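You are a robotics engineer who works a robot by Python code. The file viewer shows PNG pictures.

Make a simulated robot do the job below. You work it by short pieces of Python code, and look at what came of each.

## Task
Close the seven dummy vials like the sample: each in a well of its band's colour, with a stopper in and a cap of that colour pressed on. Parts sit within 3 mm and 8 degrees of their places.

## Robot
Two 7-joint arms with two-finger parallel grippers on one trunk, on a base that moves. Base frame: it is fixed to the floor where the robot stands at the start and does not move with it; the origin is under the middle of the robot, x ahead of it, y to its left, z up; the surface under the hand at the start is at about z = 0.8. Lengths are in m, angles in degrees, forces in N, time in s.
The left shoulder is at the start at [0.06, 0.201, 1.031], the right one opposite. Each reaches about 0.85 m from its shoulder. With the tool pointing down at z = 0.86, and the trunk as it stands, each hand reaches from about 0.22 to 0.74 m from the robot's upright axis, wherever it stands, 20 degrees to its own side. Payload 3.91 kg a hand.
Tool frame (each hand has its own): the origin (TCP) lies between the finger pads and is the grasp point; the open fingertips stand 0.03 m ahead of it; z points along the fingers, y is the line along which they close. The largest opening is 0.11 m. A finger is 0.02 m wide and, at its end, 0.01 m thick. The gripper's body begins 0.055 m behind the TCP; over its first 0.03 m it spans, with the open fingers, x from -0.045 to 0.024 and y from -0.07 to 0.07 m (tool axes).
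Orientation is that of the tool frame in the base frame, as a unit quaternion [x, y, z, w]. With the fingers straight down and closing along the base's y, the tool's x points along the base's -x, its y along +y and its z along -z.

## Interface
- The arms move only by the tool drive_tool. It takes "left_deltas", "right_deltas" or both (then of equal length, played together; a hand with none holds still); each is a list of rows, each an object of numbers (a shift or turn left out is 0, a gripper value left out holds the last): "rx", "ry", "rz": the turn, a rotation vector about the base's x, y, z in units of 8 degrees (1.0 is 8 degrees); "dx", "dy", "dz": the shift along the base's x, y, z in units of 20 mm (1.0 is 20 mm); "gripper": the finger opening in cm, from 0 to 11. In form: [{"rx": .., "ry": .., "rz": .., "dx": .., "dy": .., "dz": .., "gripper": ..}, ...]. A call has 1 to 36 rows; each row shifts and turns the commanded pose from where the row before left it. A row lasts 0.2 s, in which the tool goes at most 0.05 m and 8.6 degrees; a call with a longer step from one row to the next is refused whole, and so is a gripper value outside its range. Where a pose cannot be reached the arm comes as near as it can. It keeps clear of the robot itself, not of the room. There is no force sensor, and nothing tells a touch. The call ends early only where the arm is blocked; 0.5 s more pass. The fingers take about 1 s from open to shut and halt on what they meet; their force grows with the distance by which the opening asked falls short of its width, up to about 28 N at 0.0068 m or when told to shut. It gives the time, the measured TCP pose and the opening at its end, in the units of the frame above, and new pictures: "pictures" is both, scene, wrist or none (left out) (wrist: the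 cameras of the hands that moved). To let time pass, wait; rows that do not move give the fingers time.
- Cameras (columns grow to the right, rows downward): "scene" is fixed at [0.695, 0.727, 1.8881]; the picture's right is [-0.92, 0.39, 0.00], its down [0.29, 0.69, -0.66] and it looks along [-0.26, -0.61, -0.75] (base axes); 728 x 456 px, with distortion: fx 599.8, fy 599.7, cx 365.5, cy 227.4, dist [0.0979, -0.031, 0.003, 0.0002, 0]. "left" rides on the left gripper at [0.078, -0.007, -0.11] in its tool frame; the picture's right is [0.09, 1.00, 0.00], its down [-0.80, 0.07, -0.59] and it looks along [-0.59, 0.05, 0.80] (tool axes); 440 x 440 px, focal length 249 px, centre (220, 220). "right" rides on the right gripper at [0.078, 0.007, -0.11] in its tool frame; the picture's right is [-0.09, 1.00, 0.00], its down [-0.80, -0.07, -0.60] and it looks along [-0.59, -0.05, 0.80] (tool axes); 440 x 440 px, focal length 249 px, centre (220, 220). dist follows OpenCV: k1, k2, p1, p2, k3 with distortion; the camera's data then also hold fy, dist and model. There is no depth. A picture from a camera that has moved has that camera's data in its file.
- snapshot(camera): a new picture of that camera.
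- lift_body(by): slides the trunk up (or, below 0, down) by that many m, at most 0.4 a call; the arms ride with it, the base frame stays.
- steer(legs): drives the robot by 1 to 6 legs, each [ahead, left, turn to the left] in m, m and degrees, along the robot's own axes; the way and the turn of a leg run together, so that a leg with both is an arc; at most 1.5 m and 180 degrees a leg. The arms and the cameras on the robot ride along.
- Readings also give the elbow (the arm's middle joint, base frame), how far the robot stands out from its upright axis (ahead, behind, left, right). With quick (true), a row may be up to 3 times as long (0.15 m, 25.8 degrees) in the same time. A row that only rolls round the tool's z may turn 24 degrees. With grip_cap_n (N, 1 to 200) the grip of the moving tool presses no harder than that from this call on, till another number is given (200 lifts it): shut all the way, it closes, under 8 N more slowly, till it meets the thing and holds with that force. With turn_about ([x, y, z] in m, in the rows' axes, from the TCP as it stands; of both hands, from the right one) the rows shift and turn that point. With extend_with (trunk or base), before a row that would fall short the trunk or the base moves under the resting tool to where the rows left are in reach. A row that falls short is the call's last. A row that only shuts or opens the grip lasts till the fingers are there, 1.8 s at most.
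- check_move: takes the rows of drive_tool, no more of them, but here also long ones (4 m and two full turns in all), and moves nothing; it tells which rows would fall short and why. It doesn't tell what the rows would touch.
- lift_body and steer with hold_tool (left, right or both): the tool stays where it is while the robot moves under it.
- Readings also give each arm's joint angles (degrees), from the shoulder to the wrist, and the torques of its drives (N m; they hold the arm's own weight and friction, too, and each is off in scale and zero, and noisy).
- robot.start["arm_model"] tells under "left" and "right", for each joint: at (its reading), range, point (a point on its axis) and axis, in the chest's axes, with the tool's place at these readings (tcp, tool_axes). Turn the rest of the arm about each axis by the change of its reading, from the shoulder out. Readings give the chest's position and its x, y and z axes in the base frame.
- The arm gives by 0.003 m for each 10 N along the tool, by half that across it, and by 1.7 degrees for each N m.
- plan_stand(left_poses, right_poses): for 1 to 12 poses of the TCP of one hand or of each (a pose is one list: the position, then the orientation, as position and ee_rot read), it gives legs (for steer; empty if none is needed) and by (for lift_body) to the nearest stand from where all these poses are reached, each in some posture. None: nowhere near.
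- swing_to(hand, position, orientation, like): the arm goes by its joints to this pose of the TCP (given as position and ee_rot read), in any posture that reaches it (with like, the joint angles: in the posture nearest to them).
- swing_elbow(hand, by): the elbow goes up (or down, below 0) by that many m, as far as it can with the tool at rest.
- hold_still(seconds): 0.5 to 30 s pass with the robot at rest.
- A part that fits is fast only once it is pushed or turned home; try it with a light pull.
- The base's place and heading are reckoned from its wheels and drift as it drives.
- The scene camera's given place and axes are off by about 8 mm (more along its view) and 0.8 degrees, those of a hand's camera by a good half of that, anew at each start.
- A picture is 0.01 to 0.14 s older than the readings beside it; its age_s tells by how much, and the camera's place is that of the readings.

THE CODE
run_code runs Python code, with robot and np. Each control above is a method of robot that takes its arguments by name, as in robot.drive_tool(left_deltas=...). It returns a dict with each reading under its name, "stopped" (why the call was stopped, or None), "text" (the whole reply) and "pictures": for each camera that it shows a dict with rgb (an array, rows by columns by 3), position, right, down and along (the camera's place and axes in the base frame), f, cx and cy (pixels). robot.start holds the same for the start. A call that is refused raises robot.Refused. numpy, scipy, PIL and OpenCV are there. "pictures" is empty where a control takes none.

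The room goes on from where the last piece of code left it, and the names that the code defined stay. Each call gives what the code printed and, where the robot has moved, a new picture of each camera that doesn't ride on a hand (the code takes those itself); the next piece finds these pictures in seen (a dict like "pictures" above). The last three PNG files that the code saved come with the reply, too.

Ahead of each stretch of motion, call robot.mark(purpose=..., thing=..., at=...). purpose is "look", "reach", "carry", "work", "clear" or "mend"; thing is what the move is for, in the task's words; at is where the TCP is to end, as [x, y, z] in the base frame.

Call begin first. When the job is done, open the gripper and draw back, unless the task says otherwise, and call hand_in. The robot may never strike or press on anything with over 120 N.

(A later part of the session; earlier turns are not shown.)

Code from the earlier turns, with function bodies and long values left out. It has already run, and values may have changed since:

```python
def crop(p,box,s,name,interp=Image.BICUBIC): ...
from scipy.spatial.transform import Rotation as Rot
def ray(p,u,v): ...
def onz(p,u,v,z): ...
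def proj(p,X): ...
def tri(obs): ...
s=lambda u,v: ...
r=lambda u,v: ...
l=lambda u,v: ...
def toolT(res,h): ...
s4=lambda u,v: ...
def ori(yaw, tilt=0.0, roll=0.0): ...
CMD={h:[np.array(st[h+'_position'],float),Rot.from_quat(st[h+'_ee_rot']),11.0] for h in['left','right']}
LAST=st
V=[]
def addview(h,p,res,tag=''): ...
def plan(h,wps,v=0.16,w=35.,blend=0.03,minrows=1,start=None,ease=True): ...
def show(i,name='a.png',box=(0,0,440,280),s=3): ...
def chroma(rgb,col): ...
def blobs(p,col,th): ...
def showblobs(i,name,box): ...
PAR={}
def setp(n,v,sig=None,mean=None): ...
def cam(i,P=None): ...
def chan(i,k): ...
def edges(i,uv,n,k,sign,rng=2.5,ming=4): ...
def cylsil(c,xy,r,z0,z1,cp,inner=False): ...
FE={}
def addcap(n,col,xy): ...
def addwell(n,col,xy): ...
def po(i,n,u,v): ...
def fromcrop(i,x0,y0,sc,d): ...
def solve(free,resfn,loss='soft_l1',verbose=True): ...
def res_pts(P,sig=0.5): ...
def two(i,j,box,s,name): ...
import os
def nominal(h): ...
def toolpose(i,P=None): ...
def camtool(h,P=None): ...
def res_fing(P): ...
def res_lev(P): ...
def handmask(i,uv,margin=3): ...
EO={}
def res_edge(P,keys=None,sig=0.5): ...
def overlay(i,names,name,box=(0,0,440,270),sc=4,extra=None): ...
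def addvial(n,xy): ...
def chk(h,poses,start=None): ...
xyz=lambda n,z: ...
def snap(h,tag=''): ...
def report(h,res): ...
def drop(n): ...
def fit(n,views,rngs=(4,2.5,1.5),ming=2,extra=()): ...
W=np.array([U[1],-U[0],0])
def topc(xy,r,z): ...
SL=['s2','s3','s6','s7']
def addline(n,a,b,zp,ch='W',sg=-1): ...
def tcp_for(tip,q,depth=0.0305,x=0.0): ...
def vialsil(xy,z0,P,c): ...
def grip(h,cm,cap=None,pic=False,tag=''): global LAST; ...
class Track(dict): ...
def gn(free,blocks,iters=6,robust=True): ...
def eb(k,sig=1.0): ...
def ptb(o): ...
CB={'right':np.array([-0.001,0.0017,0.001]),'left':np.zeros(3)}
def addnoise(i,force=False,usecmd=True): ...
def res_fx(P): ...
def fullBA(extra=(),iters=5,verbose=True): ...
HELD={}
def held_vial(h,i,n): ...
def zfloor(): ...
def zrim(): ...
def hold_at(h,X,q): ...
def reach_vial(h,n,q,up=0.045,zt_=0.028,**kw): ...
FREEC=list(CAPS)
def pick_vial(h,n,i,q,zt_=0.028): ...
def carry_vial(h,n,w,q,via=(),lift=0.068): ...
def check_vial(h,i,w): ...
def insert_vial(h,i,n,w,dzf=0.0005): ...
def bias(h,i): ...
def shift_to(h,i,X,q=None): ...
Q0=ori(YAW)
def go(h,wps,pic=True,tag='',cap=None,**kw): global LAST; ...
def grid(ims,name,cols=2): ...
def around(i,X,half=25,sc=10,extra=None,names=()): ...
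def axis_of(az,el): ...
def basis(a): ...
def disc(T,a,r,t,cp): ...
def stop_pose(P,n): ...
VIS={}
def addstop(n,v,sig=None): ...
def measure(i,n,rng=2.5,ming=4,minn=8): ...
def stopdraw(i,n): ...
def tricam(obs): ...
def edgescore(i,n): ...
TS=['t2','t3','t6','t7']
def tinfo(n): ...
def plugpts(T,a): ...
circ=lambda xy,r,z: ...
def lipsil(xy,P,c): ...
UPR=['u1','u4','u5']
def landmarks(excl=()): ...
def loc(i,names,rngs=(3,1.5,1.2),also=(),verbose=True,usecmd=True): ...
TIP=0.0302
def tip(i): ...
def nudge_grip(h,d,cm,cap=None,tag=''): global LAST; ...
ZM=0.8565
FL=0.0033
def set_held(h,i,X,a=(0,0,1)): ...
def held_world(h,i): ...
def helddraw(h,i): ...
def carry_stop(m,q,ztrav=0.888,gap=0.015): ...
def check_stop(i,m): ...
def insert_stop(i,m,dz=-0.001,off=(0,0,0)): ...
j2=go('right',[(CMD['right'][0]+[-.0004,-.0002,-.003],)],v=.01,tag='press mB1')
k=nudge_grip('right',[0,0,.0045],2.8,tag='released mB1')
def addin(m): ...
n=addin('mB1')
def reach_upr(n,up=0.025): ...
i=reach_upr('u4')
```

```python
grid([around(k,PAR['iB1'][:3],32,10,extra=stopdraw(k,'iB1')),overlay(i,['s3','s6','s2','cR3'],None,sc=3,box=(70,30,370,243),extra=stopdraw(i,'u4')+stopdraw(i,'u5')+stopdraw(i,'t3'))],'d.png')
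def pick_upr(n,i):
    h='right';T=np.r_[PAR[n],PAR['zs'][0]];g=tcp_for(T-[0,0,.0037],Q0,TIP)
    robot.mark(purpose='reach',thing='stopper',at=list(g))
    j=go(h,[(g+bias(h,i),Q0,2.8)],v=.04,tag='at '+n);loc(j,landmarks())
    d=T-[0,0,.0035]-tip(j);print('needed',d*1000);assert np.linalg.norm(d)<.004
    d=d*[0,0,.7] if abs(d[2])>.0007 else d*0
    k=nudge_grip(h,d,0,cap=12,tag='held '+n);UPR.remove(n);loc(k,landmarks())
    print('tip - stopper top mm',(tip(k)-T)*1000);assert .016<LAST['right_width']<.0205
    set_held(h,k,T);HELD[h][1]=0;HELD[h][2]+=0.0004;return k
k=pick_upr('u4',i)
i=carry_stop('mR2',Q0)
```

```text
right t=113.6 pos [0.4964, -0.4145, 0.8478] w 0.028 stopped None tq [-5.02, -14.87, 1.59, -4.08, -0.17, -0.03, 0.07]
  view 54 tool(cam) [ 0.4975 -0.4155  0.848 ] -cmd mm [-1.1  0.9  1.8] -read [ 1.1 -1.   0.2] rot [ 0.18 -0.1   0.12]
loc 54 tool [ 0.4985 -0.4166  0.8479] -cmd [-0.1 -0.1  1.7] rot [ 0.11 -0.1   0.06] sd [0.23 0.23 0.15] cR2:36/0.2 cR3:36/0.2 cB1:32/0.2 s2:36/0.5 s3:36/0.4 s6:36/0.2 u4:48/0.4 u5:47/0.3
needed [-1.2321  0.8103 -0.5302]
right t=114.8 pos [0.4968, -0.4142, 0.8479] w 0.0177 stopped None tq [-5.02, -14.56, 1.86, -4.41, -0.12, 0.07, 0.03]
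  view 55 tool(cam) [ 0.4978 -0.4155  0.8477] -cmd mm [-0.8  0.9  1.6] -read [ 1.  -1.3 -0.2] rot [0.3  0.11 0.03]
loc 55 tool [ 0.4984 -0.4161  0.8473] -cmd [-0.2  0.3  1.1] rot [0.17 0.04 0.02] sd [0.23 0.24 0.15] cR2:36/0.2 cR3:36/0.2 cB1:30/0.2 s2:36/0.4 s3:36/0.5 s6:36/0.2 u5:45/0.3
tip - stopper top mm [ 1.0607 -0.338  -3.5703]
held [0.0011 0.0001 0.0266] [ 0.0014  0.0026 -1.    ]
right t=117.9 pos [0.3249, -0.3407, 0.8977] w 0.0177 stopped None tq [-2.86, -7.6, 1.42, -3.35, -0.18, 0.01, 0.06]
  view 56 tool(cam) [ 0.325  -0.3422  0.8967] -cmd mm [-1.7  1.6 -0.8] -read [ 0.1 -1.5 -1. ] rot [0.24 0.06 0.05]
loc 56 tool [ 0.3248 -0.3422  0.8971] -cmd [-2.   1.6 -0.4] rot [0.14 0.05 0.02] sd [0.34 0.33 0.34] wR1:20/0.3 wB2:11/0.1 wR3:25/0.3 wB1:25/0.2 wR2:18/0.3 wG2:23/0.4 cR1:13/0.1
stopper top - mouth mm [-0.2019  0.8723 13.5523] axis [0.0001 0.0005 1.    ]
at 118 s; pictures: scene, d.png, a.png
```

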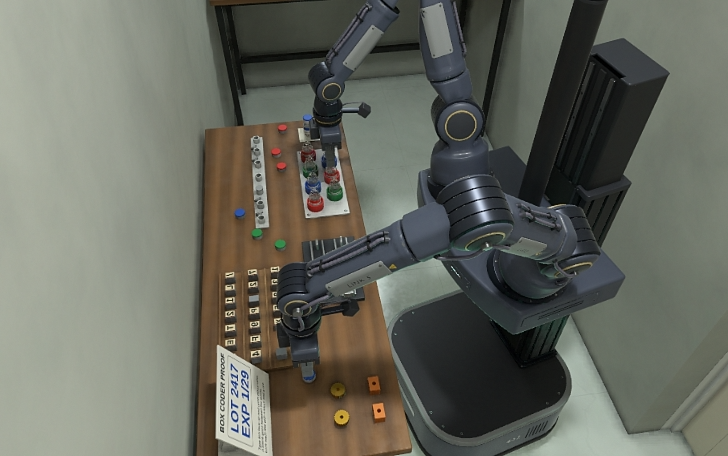

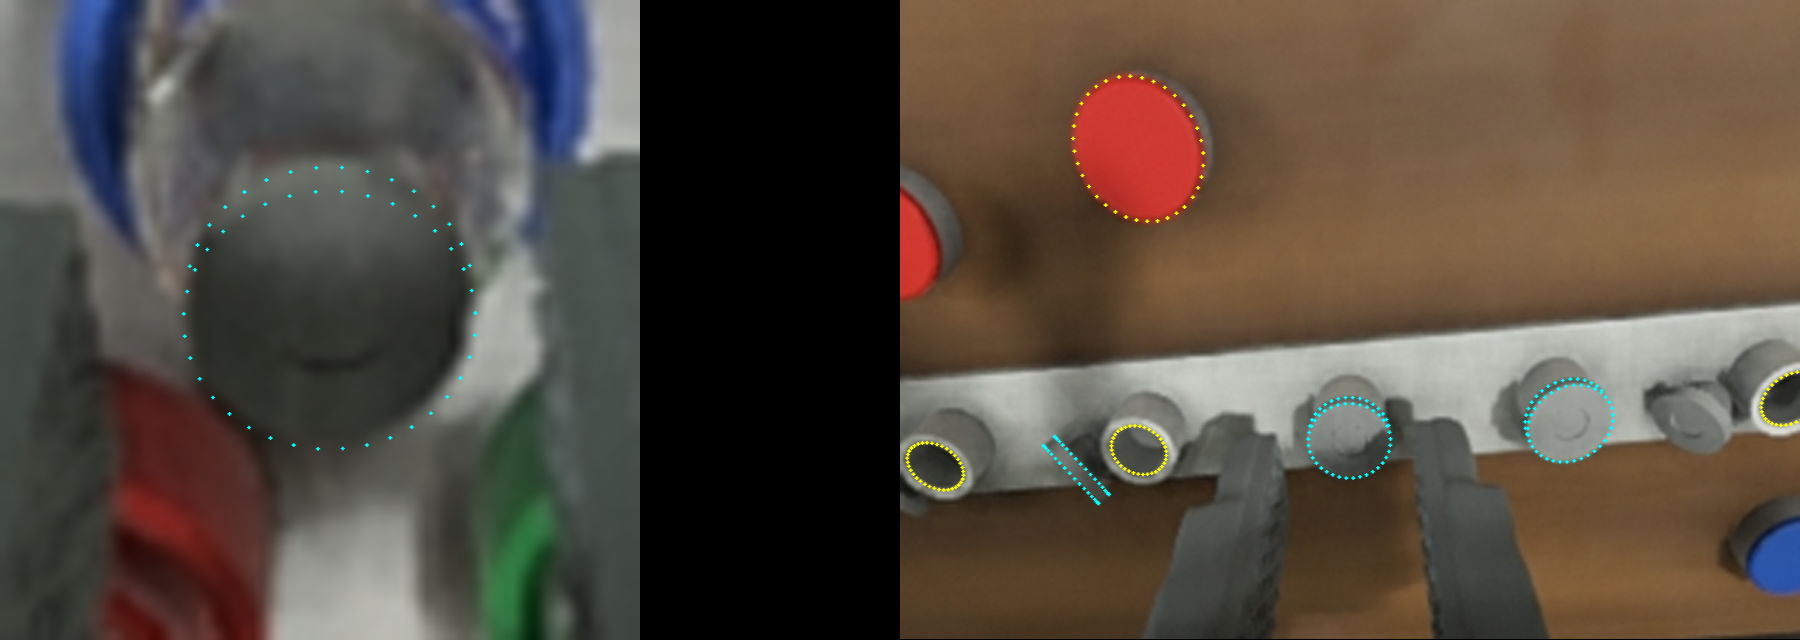

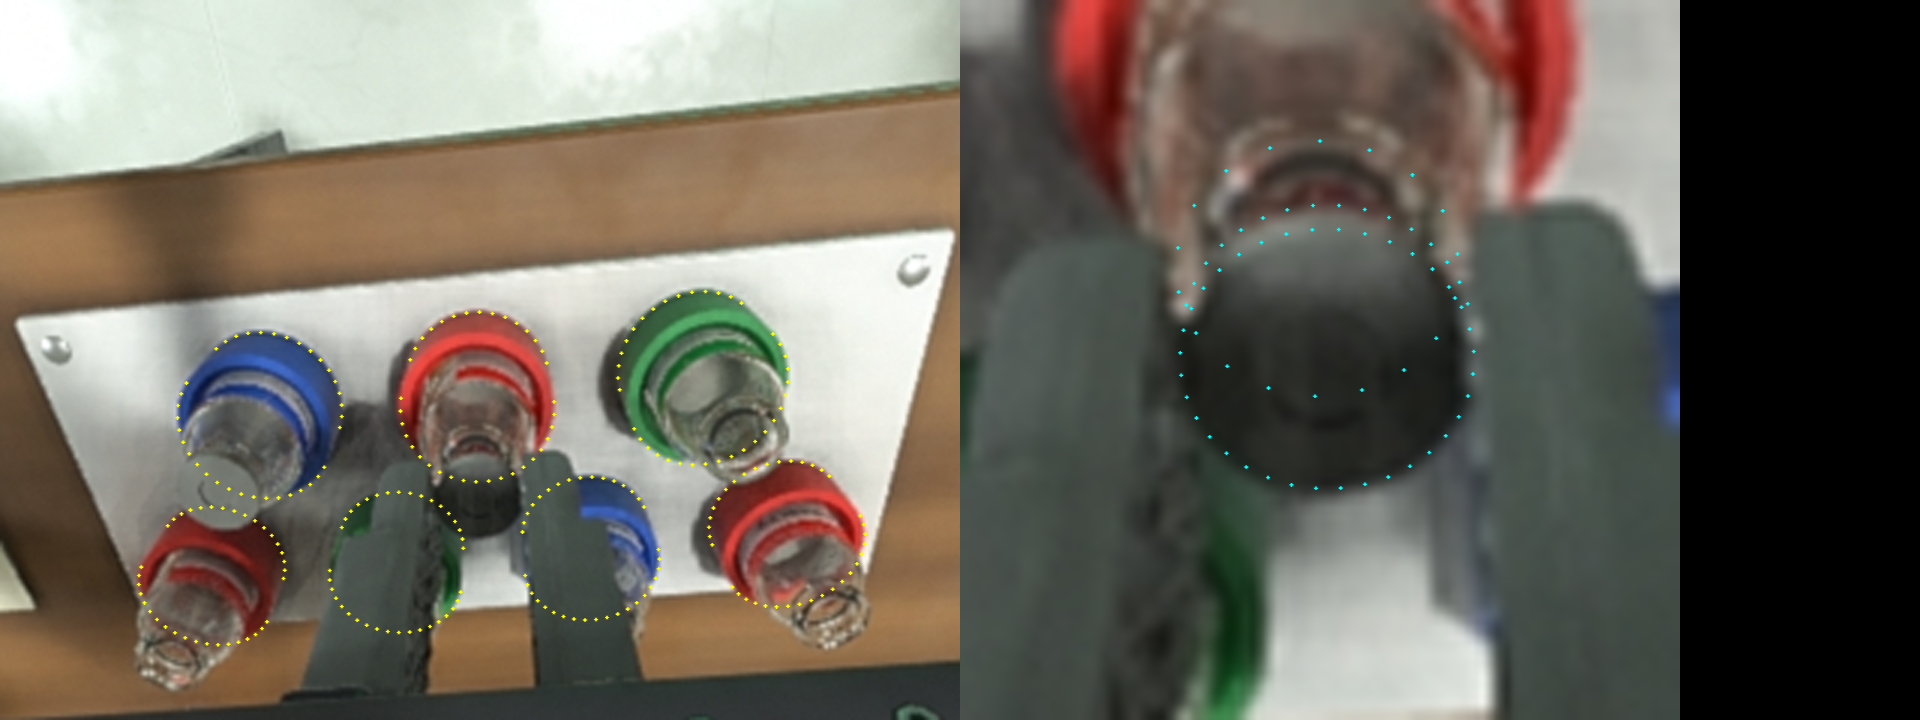

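```python
def seat_upr(i,m):
    j=insert_stop(i,m,dz=-0.003);T,a=held_world('right',j)
    assert T[2]-ZM<0.0052
    robot.mark(purpose='clear',thing='stopper',at=list(CMD['right'][0]+[0,0,.025]))
    k=nudge_grip('right',[0,0,.0035],2.8,tag='released '+m);loc(k,landmarks());n=addin(m);return k,n
k,n=seat_upr(i,'mR2')
im1=around(k,PAR[n][:3],32,10,extra=stopdraw(k,n))
i=reach_upr('u5')
grid([im1,overlay(i,['s3','s6','s7','cR3'],None,sc=3,box=(70,30,370,243),extra=stopdraw(i,'u5')+stopdraw(i,'t6')+stopdraw(i,'t7'))],'d.png')
```

```text
right t=119.9 pos [0.3263, -0.3425, 0.8878] w 0.0177 stopped None tq [-2.7, -5.68, 1.17, -2.48, 0.09, -0.31, 0.03]
  view 57 tool(cam) [ 0.3252 -0.3425  0.8884] -cmd mm [-1.8  2.1  5.5] -read [-1.1 -0.   0.6] rot [ 0.05  0.   -0.05]
loc 57 tool [ 0.3257 -0.3429  0.8873] -cmd [-1.2  1.7  4.5] rot [ 0.03 -0.03  0.02] sd [0.33 0.35 0.33] wR1:20/0.3 wB2:12/0.1 wR3:26/0.4 wB1:26/0.2 wR2:20/0.3 wG2:26/0.4
stopper top - mouth mm [0.8175 0.0834 3.7642] axis [-0.0013  0.0024  1.    ]
right t=120.8 pos [0.3263, -0.3425, 0.8881] w 0.0281 stopped None tq [-2.52, -8.44, 1.48, -3.33, -0.09, 0.05, 0.02]
  view 58 tool(cam) [ 0.3251 -0.3425  0.8887] -cmd mm [-1.8  2.1  2.4] -read [-1.2 -0.   0.6] rot [ 0.13  0.09 -0.01]
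loc 58 tool [ 0.3258 -0.3428  0.8878] -cmd [-1.2  1.8  1.5] rot [0.06 0.04 0.05] sd [0.33 0.35 0.34] wR1:13/0.3 wG1:12/0.5 wB2:8/0.2 wR3:24/0.4 wB1:25/0.2 wR2:21/0.4 wG2:23/0.3
right t=123.6 pos [0.5102, -0.3653, 0.8616] w 0.0281 stopped None tq [-5.04, -14.68, 1.79, -4.19, -0.16, -0.02, 0.01]
  view 59 tool(cam) [ 0.5094 -0.3651  0.8602] -cmd mm [-1.6  2.8 -0.1] -read [-0.8  0.2 -1.4] rot [0.09 0.03 0.07]
loc 59 tool [ 0.51   -0.3665  0.861 ] -cmd [-0.9  1.4  0.6] rot [0.11 0.01 0.07] sd [0.26 0.23 0.15] cR3:36/0.2 cB1:30/0.1 cG1:36/0.2 s2:36/0.4 s3:36/0.4 s6:36/0.2 s7:36/0.2 u5:49/0.4
tip - top [ 0.8586  0.6288 10.1409]
at 124 s; pictures: scene, a.png, d.png
```

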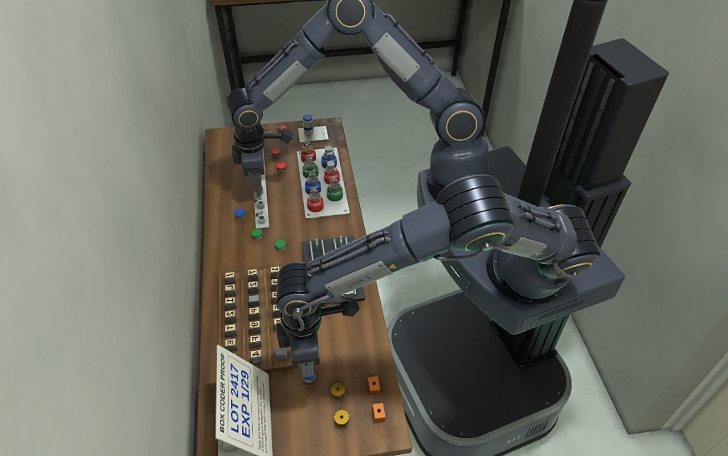

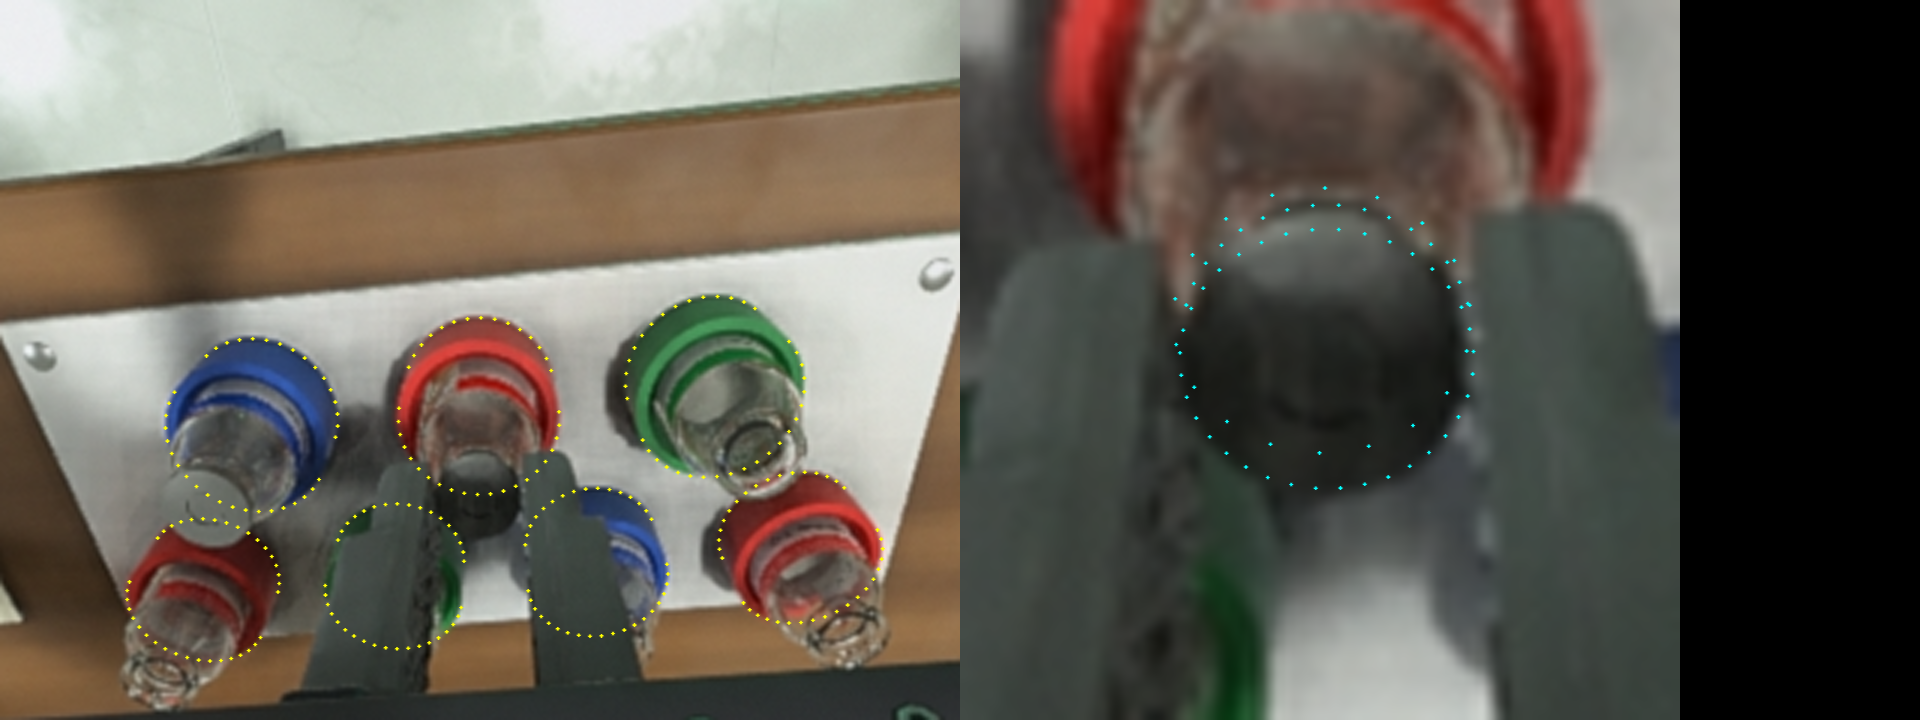

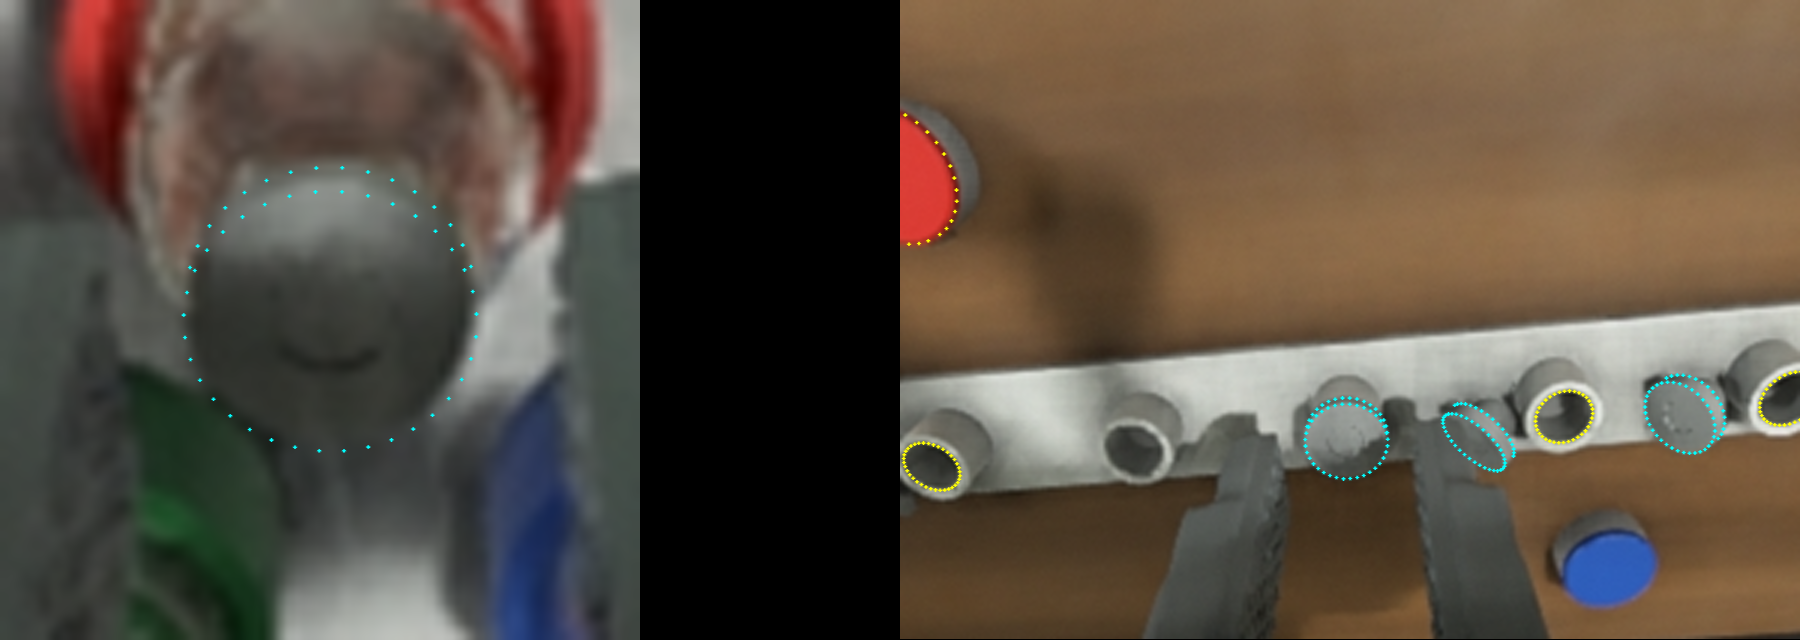

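```python
k=pick_upr('u5',i)
i=carry_stop('mG2',Q0)
```

```text
right t=124.7 pos [0.509, -0.365, 0.8466] w 0.0281 stopped None tq [-5.77, -14.38, 1.81, -4.52, -0.17, -0.01, 0.06]
  view 60 tool(cam) [ 0.5084 -0.365   0.8475] -cmd mm [-1.7  3.5  1.3] -read [-0.6  0.   0.9] rot [ 0.05 -0.01 -0.01]
loc 60 tool [ 0.5087 -0.3668  0.8471] -cmd [-1.4  1.6  1. ] rot [0.02 0.01 0.04] sd [0.25 0.24 0.15] cR3:36/0.2 cB1:23/0.1 cG1:22/0.3 s2:18/0.2 s3:36/0.5 s6:36/0.2 s7:36/0.2 u5:44/0.4
needed [ 0.4258 -0.2585  0.1962]
right t=126.2 pos [0.5089, -0.3652, 0.8469] w 0.018 stopped None tq [-4.99, -14.03, 2.18, -4.48, -0.03, 0.14, -0.02]
  view 61 tool(cam) [ 0.5083 -0.3652  0.8476] -cmd mm [-1.8  3.3  1.5] -read [-0.6  0.   0.7] rot [ 0.09  0.01 -0.02]
loc 61 tool [ 0.5089 -0.3669  0.8472] -cmd [-1.2  1.6  1. ] rot [0.01 0.   0.03] sd [0.26 0.26 0.15] cR3:36/0.2 cB1:27/0.1 cG1:22/0.2 s2:18/0.2 s3:36/0.5 s6:36/0.2 s7:36/0.2
tip - stopper top mm [-0.2576  0.1818 -3.682 ]
held [-0.0003 -0.0001  0.0265] [ 0.0001  0.0001 -1.    ]
right t=129.3 pos [0.3393, -0.2816, 0.8983] w 0.018 stopped None tq [-3.16, -7.52, 1.38, -3.41, -0.17, 0.01, 0.08]
  view 62 tool(cam) [ 0.3395 -0.2825  0.899 ] -cmd mm [0.6 2.3 1.6] -read [ 0.2 -0.9  0.7] rot [0.03 0.01 0.07]
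loc 62 tool [ 0.3395 -0.283   0.8981] -cmd [0.6 1.8 0.7] rot [ 0.01 -0.03  0.06] sd [0.36 0.35 0.4 ] wR1:21/0.3 wG1:24/0.5 wB2:8/0.2 wR3:10/0.1 wB1:27/0.3 wR2:24/0.2 wG2:22/0.4
stopper top - mouth mm [ 2.3674  1.0193 14.6551] axis [-0.0005  0.      1.    ]
at 129 s; pictures: scene, a.png
```

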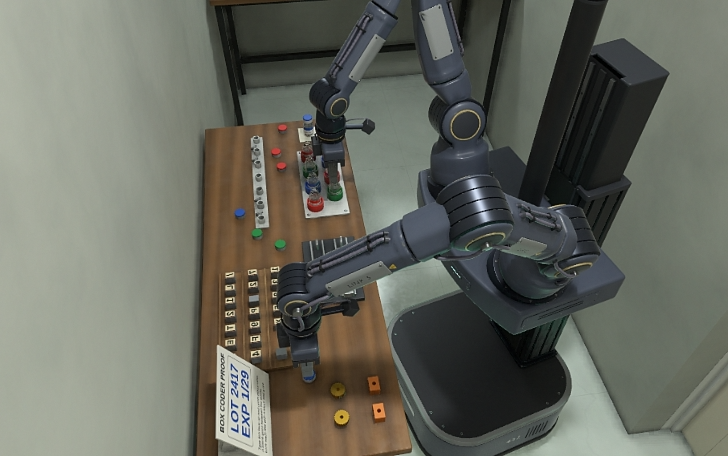

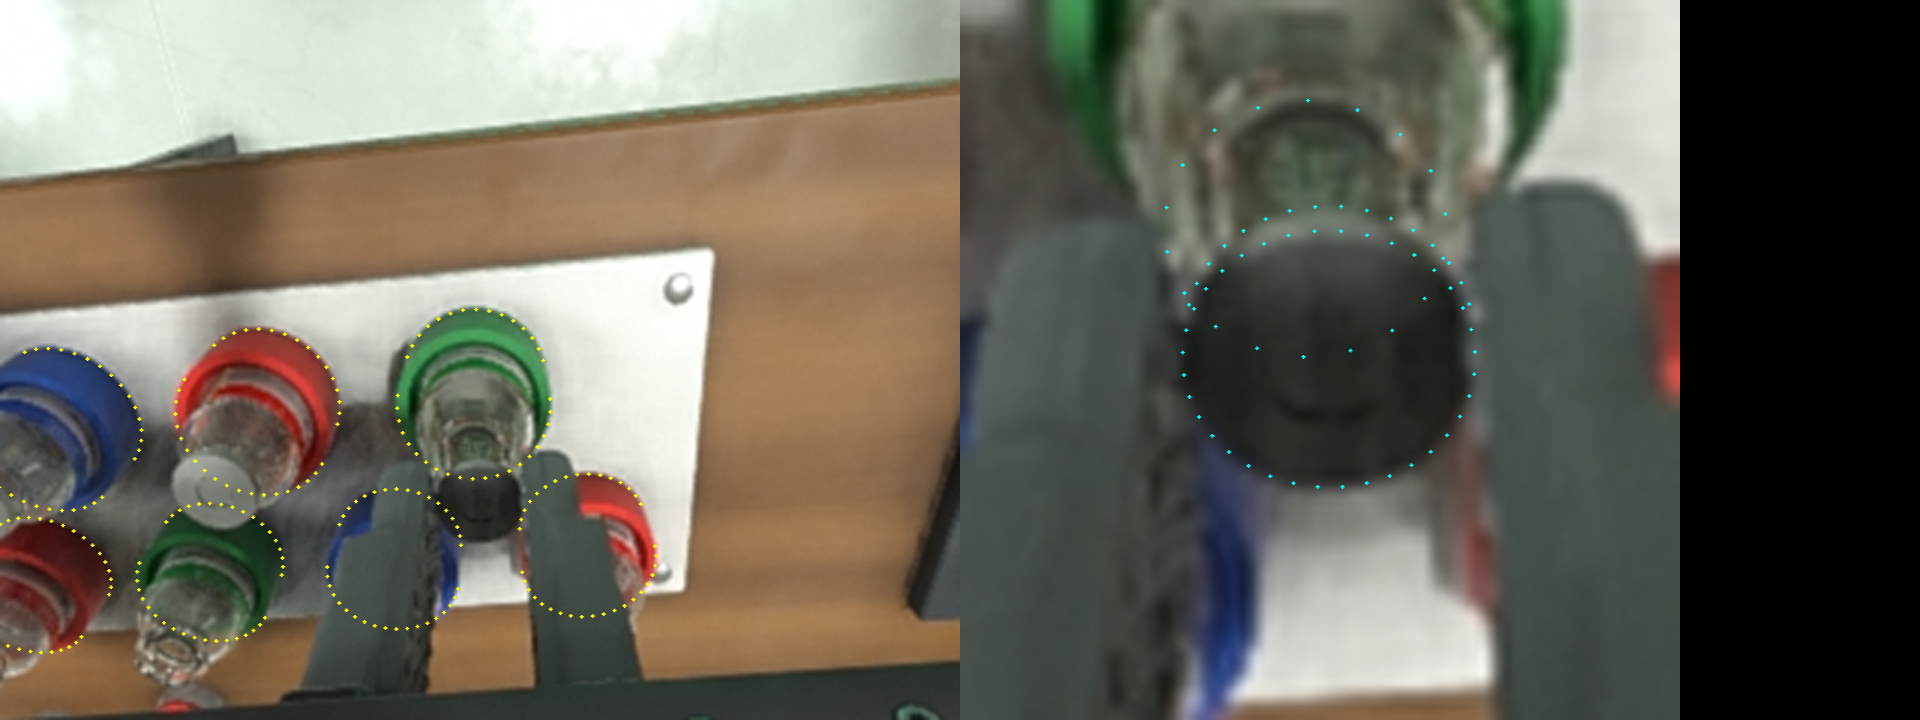

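```python
i=go('right',[(shift_to('right',i,xyz('mG2',ZM+.0125)),)],v=.01,tag='hover2 mG2');check_stop(i,'mG2')
T,a=held_world('right',i)
if np.linalg.norm(T[:2]-PAR['mG2'])<0.0012:
    def insert_stop(i,m,dz=-0.001,off=(0,0,0)):
        h='right';tg=shift_to(h,i,xyz(m,ZM+FL+dz)+off);mid=np.r_[tg[:2],CMD[h][0][2]-.0015]
        j=go(h,[(mid,),(tg,)],v=[.008,.015],blend=.001,tag='in '+m);check_stop(j,m);return j
    k,n=seat_upr(i,'mG2')
    grid([around(k,PAR[n][:3],32,10,extra=stopdraw(k,n))],'d.png')
```

```text
right t=130.6 pos [0.3365, -0.2836, 0.8962] w 0.018 stopped None tq [-3.2, -7.22, 1.26, -3.71, -0.22, -0.01, 0.08]
  view 63 tool(cam) [ 0.3368 -0.2851  0.8958] -cmd mm [0.3 0.7 0.9] -read [ 0.3 -1.5 -0.4] rot [ 0.06 -0.    0.01]
loc 63 tool [ 0.3362 -0.2843  0.8957] -cmd [-0.3  1.5  0.8] rot [ 0.02 -0.01  0.06] sd [0.36 0.35 0.4 ] wR1:22/0.4 wG1:20/0.4 wR3:11/0.2 wB1:27/0.3 wR2:25/0.2 wG2:20/0.3
stopper top - mouth mm [-0.8672 -0.3345 12.3204] axis [-0.0002 -0.0003  1.    ]
right t=132.0 pos [0.336, -0.2825, 0.8884] w 0.018 stopped None tq [-2.31, -4.69, 0.79, -2.0, -0.01, -0.14, 0.04]
  view 64 tool(cam) [ 0.3362 -0.2834  0.8877] -cmd mm [-1.2  2.1  5. ] -read [ 0.2 -0.9 -0.7] rot [-0.01 -0.09  0.01]
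loc 64 tool [ 0.3364 -0.2836  0.8874] -cmd [-1.   1.9  4.7] rot [-0.07 -0.08  0.07] sd [0.36 0.35 0.41] wR1:23/0.5 wG1:21/0.5 wB2:8/0.4 wB1:26/0.2 wR2:24/0.2 wG2:17/0.3
stopper top - mouth mm [-0.6928  0.4143  3.9919] axis [-0.0014  0.0013  1.    ]
right t=132.9 pos [0.3364, -0.2816, 0.8885] w 0.0281 stopped None tq [-2.74, -8.16, 1.4, -3.01, -0.13, 0.05, 0.02]
  view 65 tool(cam) [ 0.3362 -0.2823  0.8877] -cmd mm [-1.2  3.2  1.5] -read [-0.2 -0.7 -0.8] rot [ 0.1   0.06 -0.04]
loc 65 tool [ 0.3365 -0.2834  0.887 ] -cmd [-0.9  2.   0.8] rot [0.05 0.03 0.02] sd [0.36 0.34 0.39] wR1:22/0.4 wG1:11/0.4 wB2:14/0.5 wR3:8/0.3 wB1:28/0.3 wR2:24/0.2 wG2:16/0.4
at 133 s; pictures: scene, a.png, d.png
```

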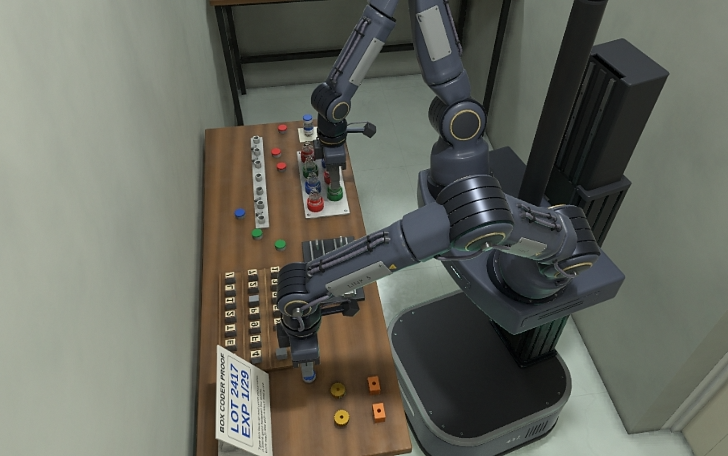

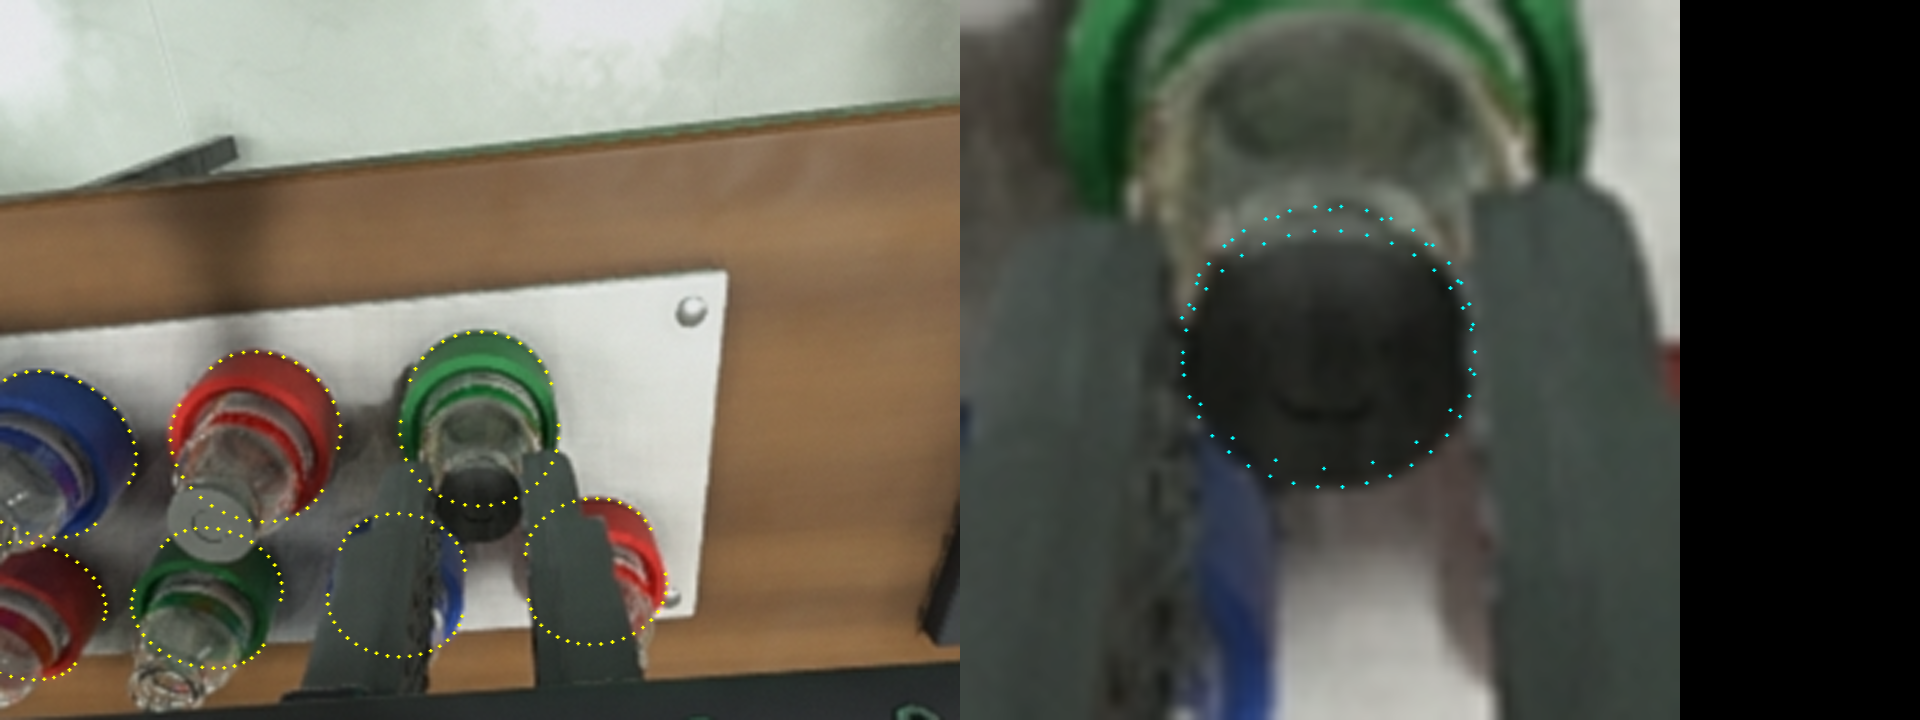

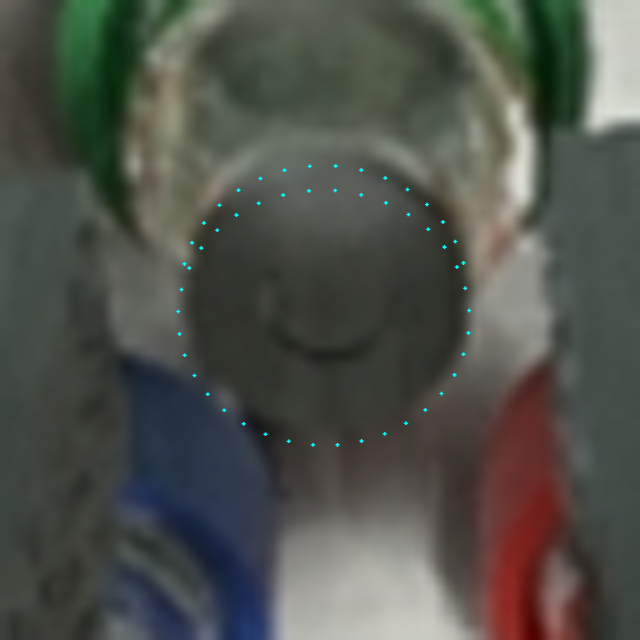

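```python
for k_ in(1,4,5): PAR['s%d'%k_]=PAR['s2']+(k_-2)/5*(PAR['s7']-PAR['s2'])
ZK=0.8024;ZSL=0.8172;ZT=0.7994;RS=0.0089
# sleeve outer radius check
setp('slo',0.009);
for n in SL: FE[n+'o']=(lambda P,c,n=n:topc(P[n],P['slo'][0],P['slv'][2]),'L',-1)
ks=[]
for i_ in(13,23,47,53,59,60):
    for n in SL:
        measure(i_,n+'o',rng=1.5)
        if (i_,n+'o') in EO: ks.append((i_,n+'o'))
gn(['slo'],[eb(k_) for k_ in ks]);print(PAR['slo'])
for k_ in ks: EO.pop(k_)
def grasp_pose(n,phi,psi,xc,d1,yo=0.):
    T,a=stop_pose(PAR,n);C=T-a*FL/2
    A=np.r_[a[:2],0]/np.linalg.norm(a[:2]);el=np.degrees(np.arcsin(a[2]))
    q=ori(np.degrees(np.arctan2(A[1],A[0])),-(90-el-phi))
    q=Rot.from_rotvec(a*np.radians(psi))*q
    return C-q.apply([xc,yo,TIP-d1]),q
gx,gz=np.meshgrid(np.linspace(-.01,.01,9),np.linspace(TIP-.022,TIP,12))
def fingerpts(w):
    o=[]
    for sy in(-1,1):
        for y in np.linspace(0,.01,5):
            z=np.minimum(gz.ravel(),TIP-(0.0015 if y>.009 else 0));o.append(np.c_[gx.ravel(),np.full(gx.size,sy*(w/2+y)),z])
    return np.concatenate(o)
def clear(n,p,q,w):
    X=p+q.apply(np.r_[fingerpts(w),fingerpts(.018)]);r={}
    d=[]
    for k_ in range(1,8):
        dr=np.linalg.norm(X[:,:2]-PAR['s%d'%k_],axis=1)-RS;dz=X[:,2]-ZSL
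        d.append(np.where((dr>0)&(dz>0),np.hypot(dr,dz),np.maximum(dr,dz)).min())
    k_=int(n[1]);r['own']=d[k_-1];r['prev']=d[k_-2]
    wv=np.abs((X-xyz('s4',0))@W)-0.0165
    r['floor']=np.minimum(np.where(wv>0,np.hypot(wv,np.maximum(X[:,2]-ZK,0)),X[:,2]-ZK),X[:,2]-ZT).min()
    body=p+q.apply([[x,y,z] for x in(-.05,.03) for y in(-.07,.07) for z in(-.055,-.115)])
    r['wall']=0.728-max((body@W).max(),(p+q.apply([0,0,-.205]))@W+0.065)
    return r
def perch(phi,xc,d1):
    f=np.radians(phi);best=0
    for s_ in np.linspace(-.003,.003,7):   # along the lip's chord
        t=np.linspace(0,.02,201);x=xc+s_*np.cos(f)+t*np.sin(f);z=TIP-d1-s_*np.sin(f)+t*np.cos(f)
        ins=(np.abs(x)<=.0095)&(z<=TIP)
        if ins.any(): best=max(best,t[ins].max())
    return best-.0007-FL/2
GP={}
for n in TS:
    out=[]
    for phi in(28,32,36,40,44,48):
        for psi in(-20,-15,-10,-5,0,5,10,15,20):
            for xc in np.arange(-.004,.0061,.001):
                p,q=grasp_pose(n,phi,psi,xc,.0033);r=clear(n,p,q,.026)
                if r['wall']>.015: out.append((min(r['own'],r['prev'],r['floor']+.0007),phi,psi,xc,perch(phi,xc,.0033),r))
    print(n)
    for phi in(28,32,36,40,44,48):
        c_=[o for o in out if o[1]==phi]
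        if c_:
            o=max(c_,key=lambda o:o[0]-abs(o[2])*2e-5);print('  phi',o[1],'psi',o[2],'xc %.0f perch %.1f'%(o[3]*1e3,o[4]*1e3),{k_:round(v*1e3,1) for k_,v in o[5].items()})
```

```text
[0.0087]
t2
  phi 28 psi 10 xc -3 perch 2.9 {'own': np.float64(-1.6), 'prev': np.float64(-1.8), 'floor': np.float64(-0.2), 'wall': np.float64(21.1)}
  phi 32 psi 0 xc -1 perch 3.4 {'own': np.float64(-0.4), 'prev': np.float64(-0.8), 'floor': np.float64(2.2), 'wall': np.float64(15.2)}
  phi 36 psi -5 xc -1 perch 3.9 {'own': np.float64(0.2), 'prev': np.float64(0.9), 'floor': np.float64(3.1), 'wall': np.float64(15.7)}
  phi 40 psi -5 xc 0 perch 4.5 {'own': np.float64(1.0), 'prev': np.float64(0.4), 'floor': np.float64(3.5), 'wall': np.float64(24.2)}
  phi 44 psi -10 xc 0 perch 5.1 {'own': np.float64(1.6), 'prev': np.float64(2.1), 'floor': np.float64(3.4), 'wall': np.float64(22.3)}
  phi 48 psi -15 xc 1 perch 5.9 {'own': np.float64(3.0), 'prev': np.float64(2.6), 'floor': np.float64(2.9), 'wall': np.float64(18.2)}
t3
  phi 28 psi -5 xc -2 perch 2.9 {'own': np.float64(2.6), 'prev': np.float64(4.3), 'floor': np.float64(1.4), 'wall': np.float64(20.2)}
  phi 32 psi 0 xc -1 perch 3.4 {'own': np.float64(2.3), 'prev': np.float64(2.8), 'floor': np.float64(2.0), 'wall': np.float64(33.6)}
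  phi 36 psi -5 xc -1 perch 3.9 {'own': np.float64(3.0), 'prev': np.float64(4.9), 'floor': np.float64(2.1), 'wall': np.float64(30.7)}
  phi 40 psi -5 xc 1 perch 4.5 {'own': np.float64(4.4), 'prev': np.float64(3.5), 'floor': np.float64(2.6), 'wall': np.float64(34.4)}
  phi 44 psi -5 xc 1 perch 5.1 {'own': np.float64(4.4), 'prev': np.float64(4.1), 'floor': np.float64(3.2), 'wall': np.float64(37.5)}
  phi 48 psi -5 xc 1 perch 5.9 {'own': np.float64(4.5), 'prev': np.float64(4.6), 'floor': np.float64(3.8), 'wall': np.float64(40.7)}
t6
  phi 28 psi 0 xc -1 perch 2.9 {'own': np.float64(0.4), 'prev': np.float64(1.3), 'floor': np.float64(1.8), 'wall': np.float64(22.2)}
  phi 32 psi -5 xc 0 perch 3.4 {'own': np.float64(1.8), 'prev': np.float64(2.4), 'floor': np.float64(2.2), 'wall': np.float64(20.2)}
  phi 36 psi -10 xc 1 perch 3.9 {'own': np.float64(3.2), 'prev': np.float64(3.4), 'floor': np.float64(2.0), 'wall': np.float64(16.2)}
  phi 40 psi -10 xc 1 perch 4.5 {'own': np.float64(3.1), 'prev': np.float64(3.9), 'floor': np.float64(2.5), 'wall': np.float64(22.3)}
  phi 44 psi -10 xc 2 perch 5.1 {'own': np.float64(4.0), 'prev': np.float64(3.4), 'floor': np.float64(3.2), 'wall': np.float64(28.3)}
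  phi 48 psi -10 xc 2 perch 4.9 {'own': np.float64(4.1), 'prev': np.float64(3.8), 'floor': np.float64(3.6), 'wall': np.float64(32.5)}
t7
  phi 28 psi 0 xc -2 perch 2.9 {'own': np.float64(3.4), 'prev': np.float64(5.6), 'floor': np.float64(2.1), 'wall': np.float64(48.2)}
  phi 32 psi 0 xc -2 perch 3.4 {'own': np.float64(3.3), 'prev': np.float64(6.4), 'floor': np.float64(2.5), 'wall': np.float64(50.1)}
  phi 36 psi 0 xc -1 perch 3.9 {'own': np.float64(3.9), 'prev': np.float64(6.4), 'floor': np.float64(2.6), 'wall': np.float64(51.8)}
  phi 40 psi 0 xc -1 perch 4.5 {'own': np.float64(3.9), 'prev': np.float64(7.1), 'floor': np.float64(3.2), 'wall': np.float64(53.9)}
  phi 44 psi 0 xc 0 perch 5.1 {'own': np.float64(4.7), 'prev': np.float64(6.9), 'floor': np.float64(3.5), 'wall': np.float64(55.9)}
  phi 48 psi 0 xc 0 perch 5.9 {'own': np.float64(4.8), 'prev': np.float64(7.4), 'floor': np.float64(4.2), 'wall': np.float64(58.2)}
at 133 s; pictures: none, as the robot has not moved
```

```python
GP['t7']=(28,0,-.002,.0033);GP['t6']=(36,-10,.001,.0033);GP['t3']=(30,-5,-.002,.0033)
def place_q(n_or_axis,yaw):
    """orientation that stands the held axis upright, tool heading at yaw"""
    a=np.array(n_or_axis);q=ori(yaw,np.degrees(np.arctan2(-a[0],-a[2])))
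    v=q.apply(a);ax=np.cross(v,[0,0,1]);s_=np.linalg.norm(ax)
    return Rot.from_rotvec(ax/max(s_,1e-9)*np.arctan2(s_,v[2]))*q
for n,m in(('t7','mR3'),('t6','mB2'),('t3','mG1')):
    p,q=grasp_pose(n,*GP[n]);T,a=stop_pose(PAR,n);hb=q.inv().apply(T-p);ha=q.inv().apply(a)
    for yaw in(-75,-55,-35):
        qp=place_q(ha,yaw);pp=xyz(m,ZM+FL)-qp.apply(hb)
        print(n,yaw,ha,chk('right',[(CMD['right'][0]+[0,0,.03],Q0),(p+[0,0,.07],q),(p,q),(p+[0,0,.08],q),(pp+[0,0,.03],qp),(pp,qp)]))
def reach_ly(n,up=0.028,gap=0.018,w=2.6):
    h='right';p0=CMD[h][0];p,q=grasp_pose(n,*GP[n]);g=p-CB[h]
    robot.mark(purpose='reach',thing='stopper',at=list(p))
    zc=p0[2]+up
    i=go(h,[(np.r_[p0[:2],zc],),(np.r_[g[:2],zc-.015],q,w),(g+[0,0,gap],)],v=[.08,.18,.08],w=38,blend=.02,tag='hover '+n)
    check_ly(i,n);return i
def check_ly(i,n):
    loc(i,landmarks());p,q=grasp_pose(n,*GP[n]);t,Rm=toolpose(i)
    print('tool - grasp mm',(t-p)*1000,'clear',{k_:round(float(v)*1e3,1) for k_,v in clear(n,t,Rot.from_matrix(Rm),V[i]['w']).items()})
    grid([overlay(i,SL+FREEC,None,sc=3,box=(60,20,380,260)),around(i,PAR[n][:3],36,10,extra=stopdraw(i,n))],'a.png')
i=reach_ly('t7');print(LAST['right_joint angles'])
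```

```text
t7 -75 [-0.4695  0.     -0.8829] every row is in reach
t7 -55 [-0.4695  0.     -0.8829] every row is in reach
t7 -35 [-0.4695  0.     -0.8829] every row is in reach
t6 -75 [-0.5878 -0.     -0.809 ] every row is in reach
t6 -55 [-0.5878 -0.     -0.809 ] every row is in reach
t6 -35 [-0.5878 -0.     -0.809 ] every row is in reach
t3 -75 [-0.5    0.    -0.866] every row is in reach
t3 -55 [-0.5    0.    -0.866] every row is in reach
t3 -35 [-0.5    0.    -0.866] every row is in reach
right t=137.0 pos [0.5336, -0.2998, 0.8547] w 0.0262 stopped None tq [-5.75, -15.57, 1.88, -4.21, 0.3, 0.23, 0.01]
  view 66 tool(cam) [ 0.5333 -0.3001  0.8534] -cmd mm [-0.9  2.4  0.4] -read [-0.3 -0.3 -1.3] rot [-0.11 -0.09 -0.  ]
loc 66 tool [ 0.5341 -0.3015  0.8538] -cmd [-0.2  1.   0.9] rot [-0.07 -0.07 -0.02] sd [0.29 0.3  0.24] wB2:14/0.2 wR3:24/0.4 cB1:12/0.2 cG1:36/0.2 cG2:28/0.1 s6:20/0.6 s7:36/0.5
tool - grasp mm [ 1.6467  0.1692 17.8504] clear {'own': 13.8, 'prev': 13.9, 'floor': 20.0, 'wall': 46.8}
[19.6, 45.3, -1.8, 76.6, 9.2, 61.5, 63.3]
at 137 s; pictures: scene, a.png
```

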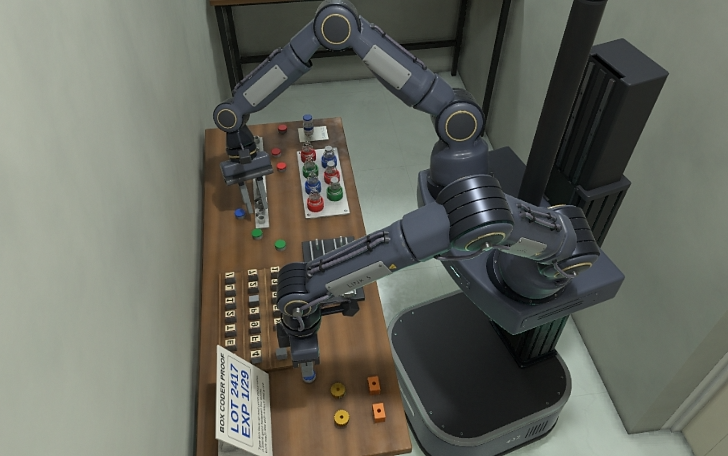

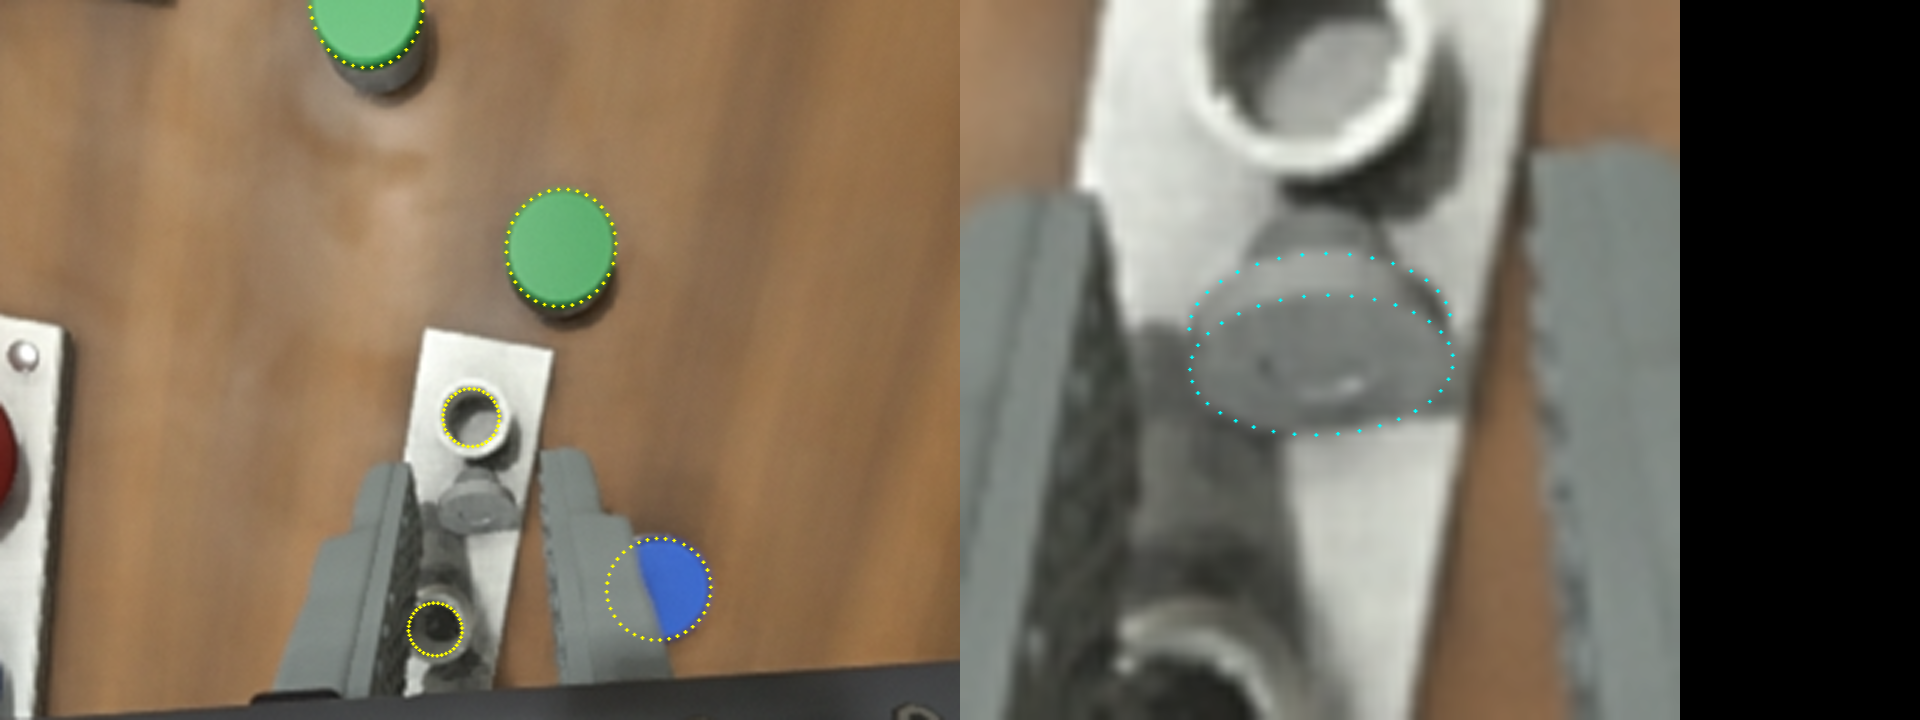

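```python
CB['right']=np.array([-0.001,0.0013,0.001])
def down_ly(i,n):
    h='right';p,q=grasp_pose(n,*GP[n]);tg=p+bias(h,i)
    j=go(h,[(np.r_[tg[:2],CMD[h][0][2]-.005],q),(tg,q)],v=[.025,.03],blend=.003,tag='at '+n);check_ly(j,n)
    t,Rm=toolpose(j);T,a=stop_pose(PAR,n);c_=Rm.T@(T-a*FL/2-t);print('C in tool: xc %.1f y %.1f d1 %.1f'%(c_[0]*1e3,c_[1]*1e3,(TIP-c_[2])*1e3));return j
j=down_ly(i,'t7')
```

```text
right t=138.5 pos [0.5327, -0.3003, 0.8358] w 0.0262 stopped None tq [-5.62, -15.36, 1.95, -3.96, 0.32, 0.25, 0.02]
  view 67 tool(cam) [ 0.5322 -0.3019  0.8357] -cmd mm [-0.4  0.7  0.7] -read [-0.5 -1.6 -0.1] rot [-0.08 -0.02  0.07]
loc 67 tool [ 0.5329 -0.3024  0.8363] -cmd [0.4 0.3 1.4] rot [-0.07 -0.05 -0.02] sd [0.26 0.28 0.21] wB2:11/0.2 wR3:16/0.3 cB1:16/0.3 cG1:36/0.2 cG2:16/0.2 s6:20/0.6 s7:33/0.7
tool - grasp mm [ 0.5114 -0.6902  0.3522] clear {'own': 4.3, 'prev': 5.1, 'floor': 2.5, 'wall': 47.7}
C in tool: xc -1.5 y -0.5 d1 2.7
at 139 s; pictures: scene, a.png
```

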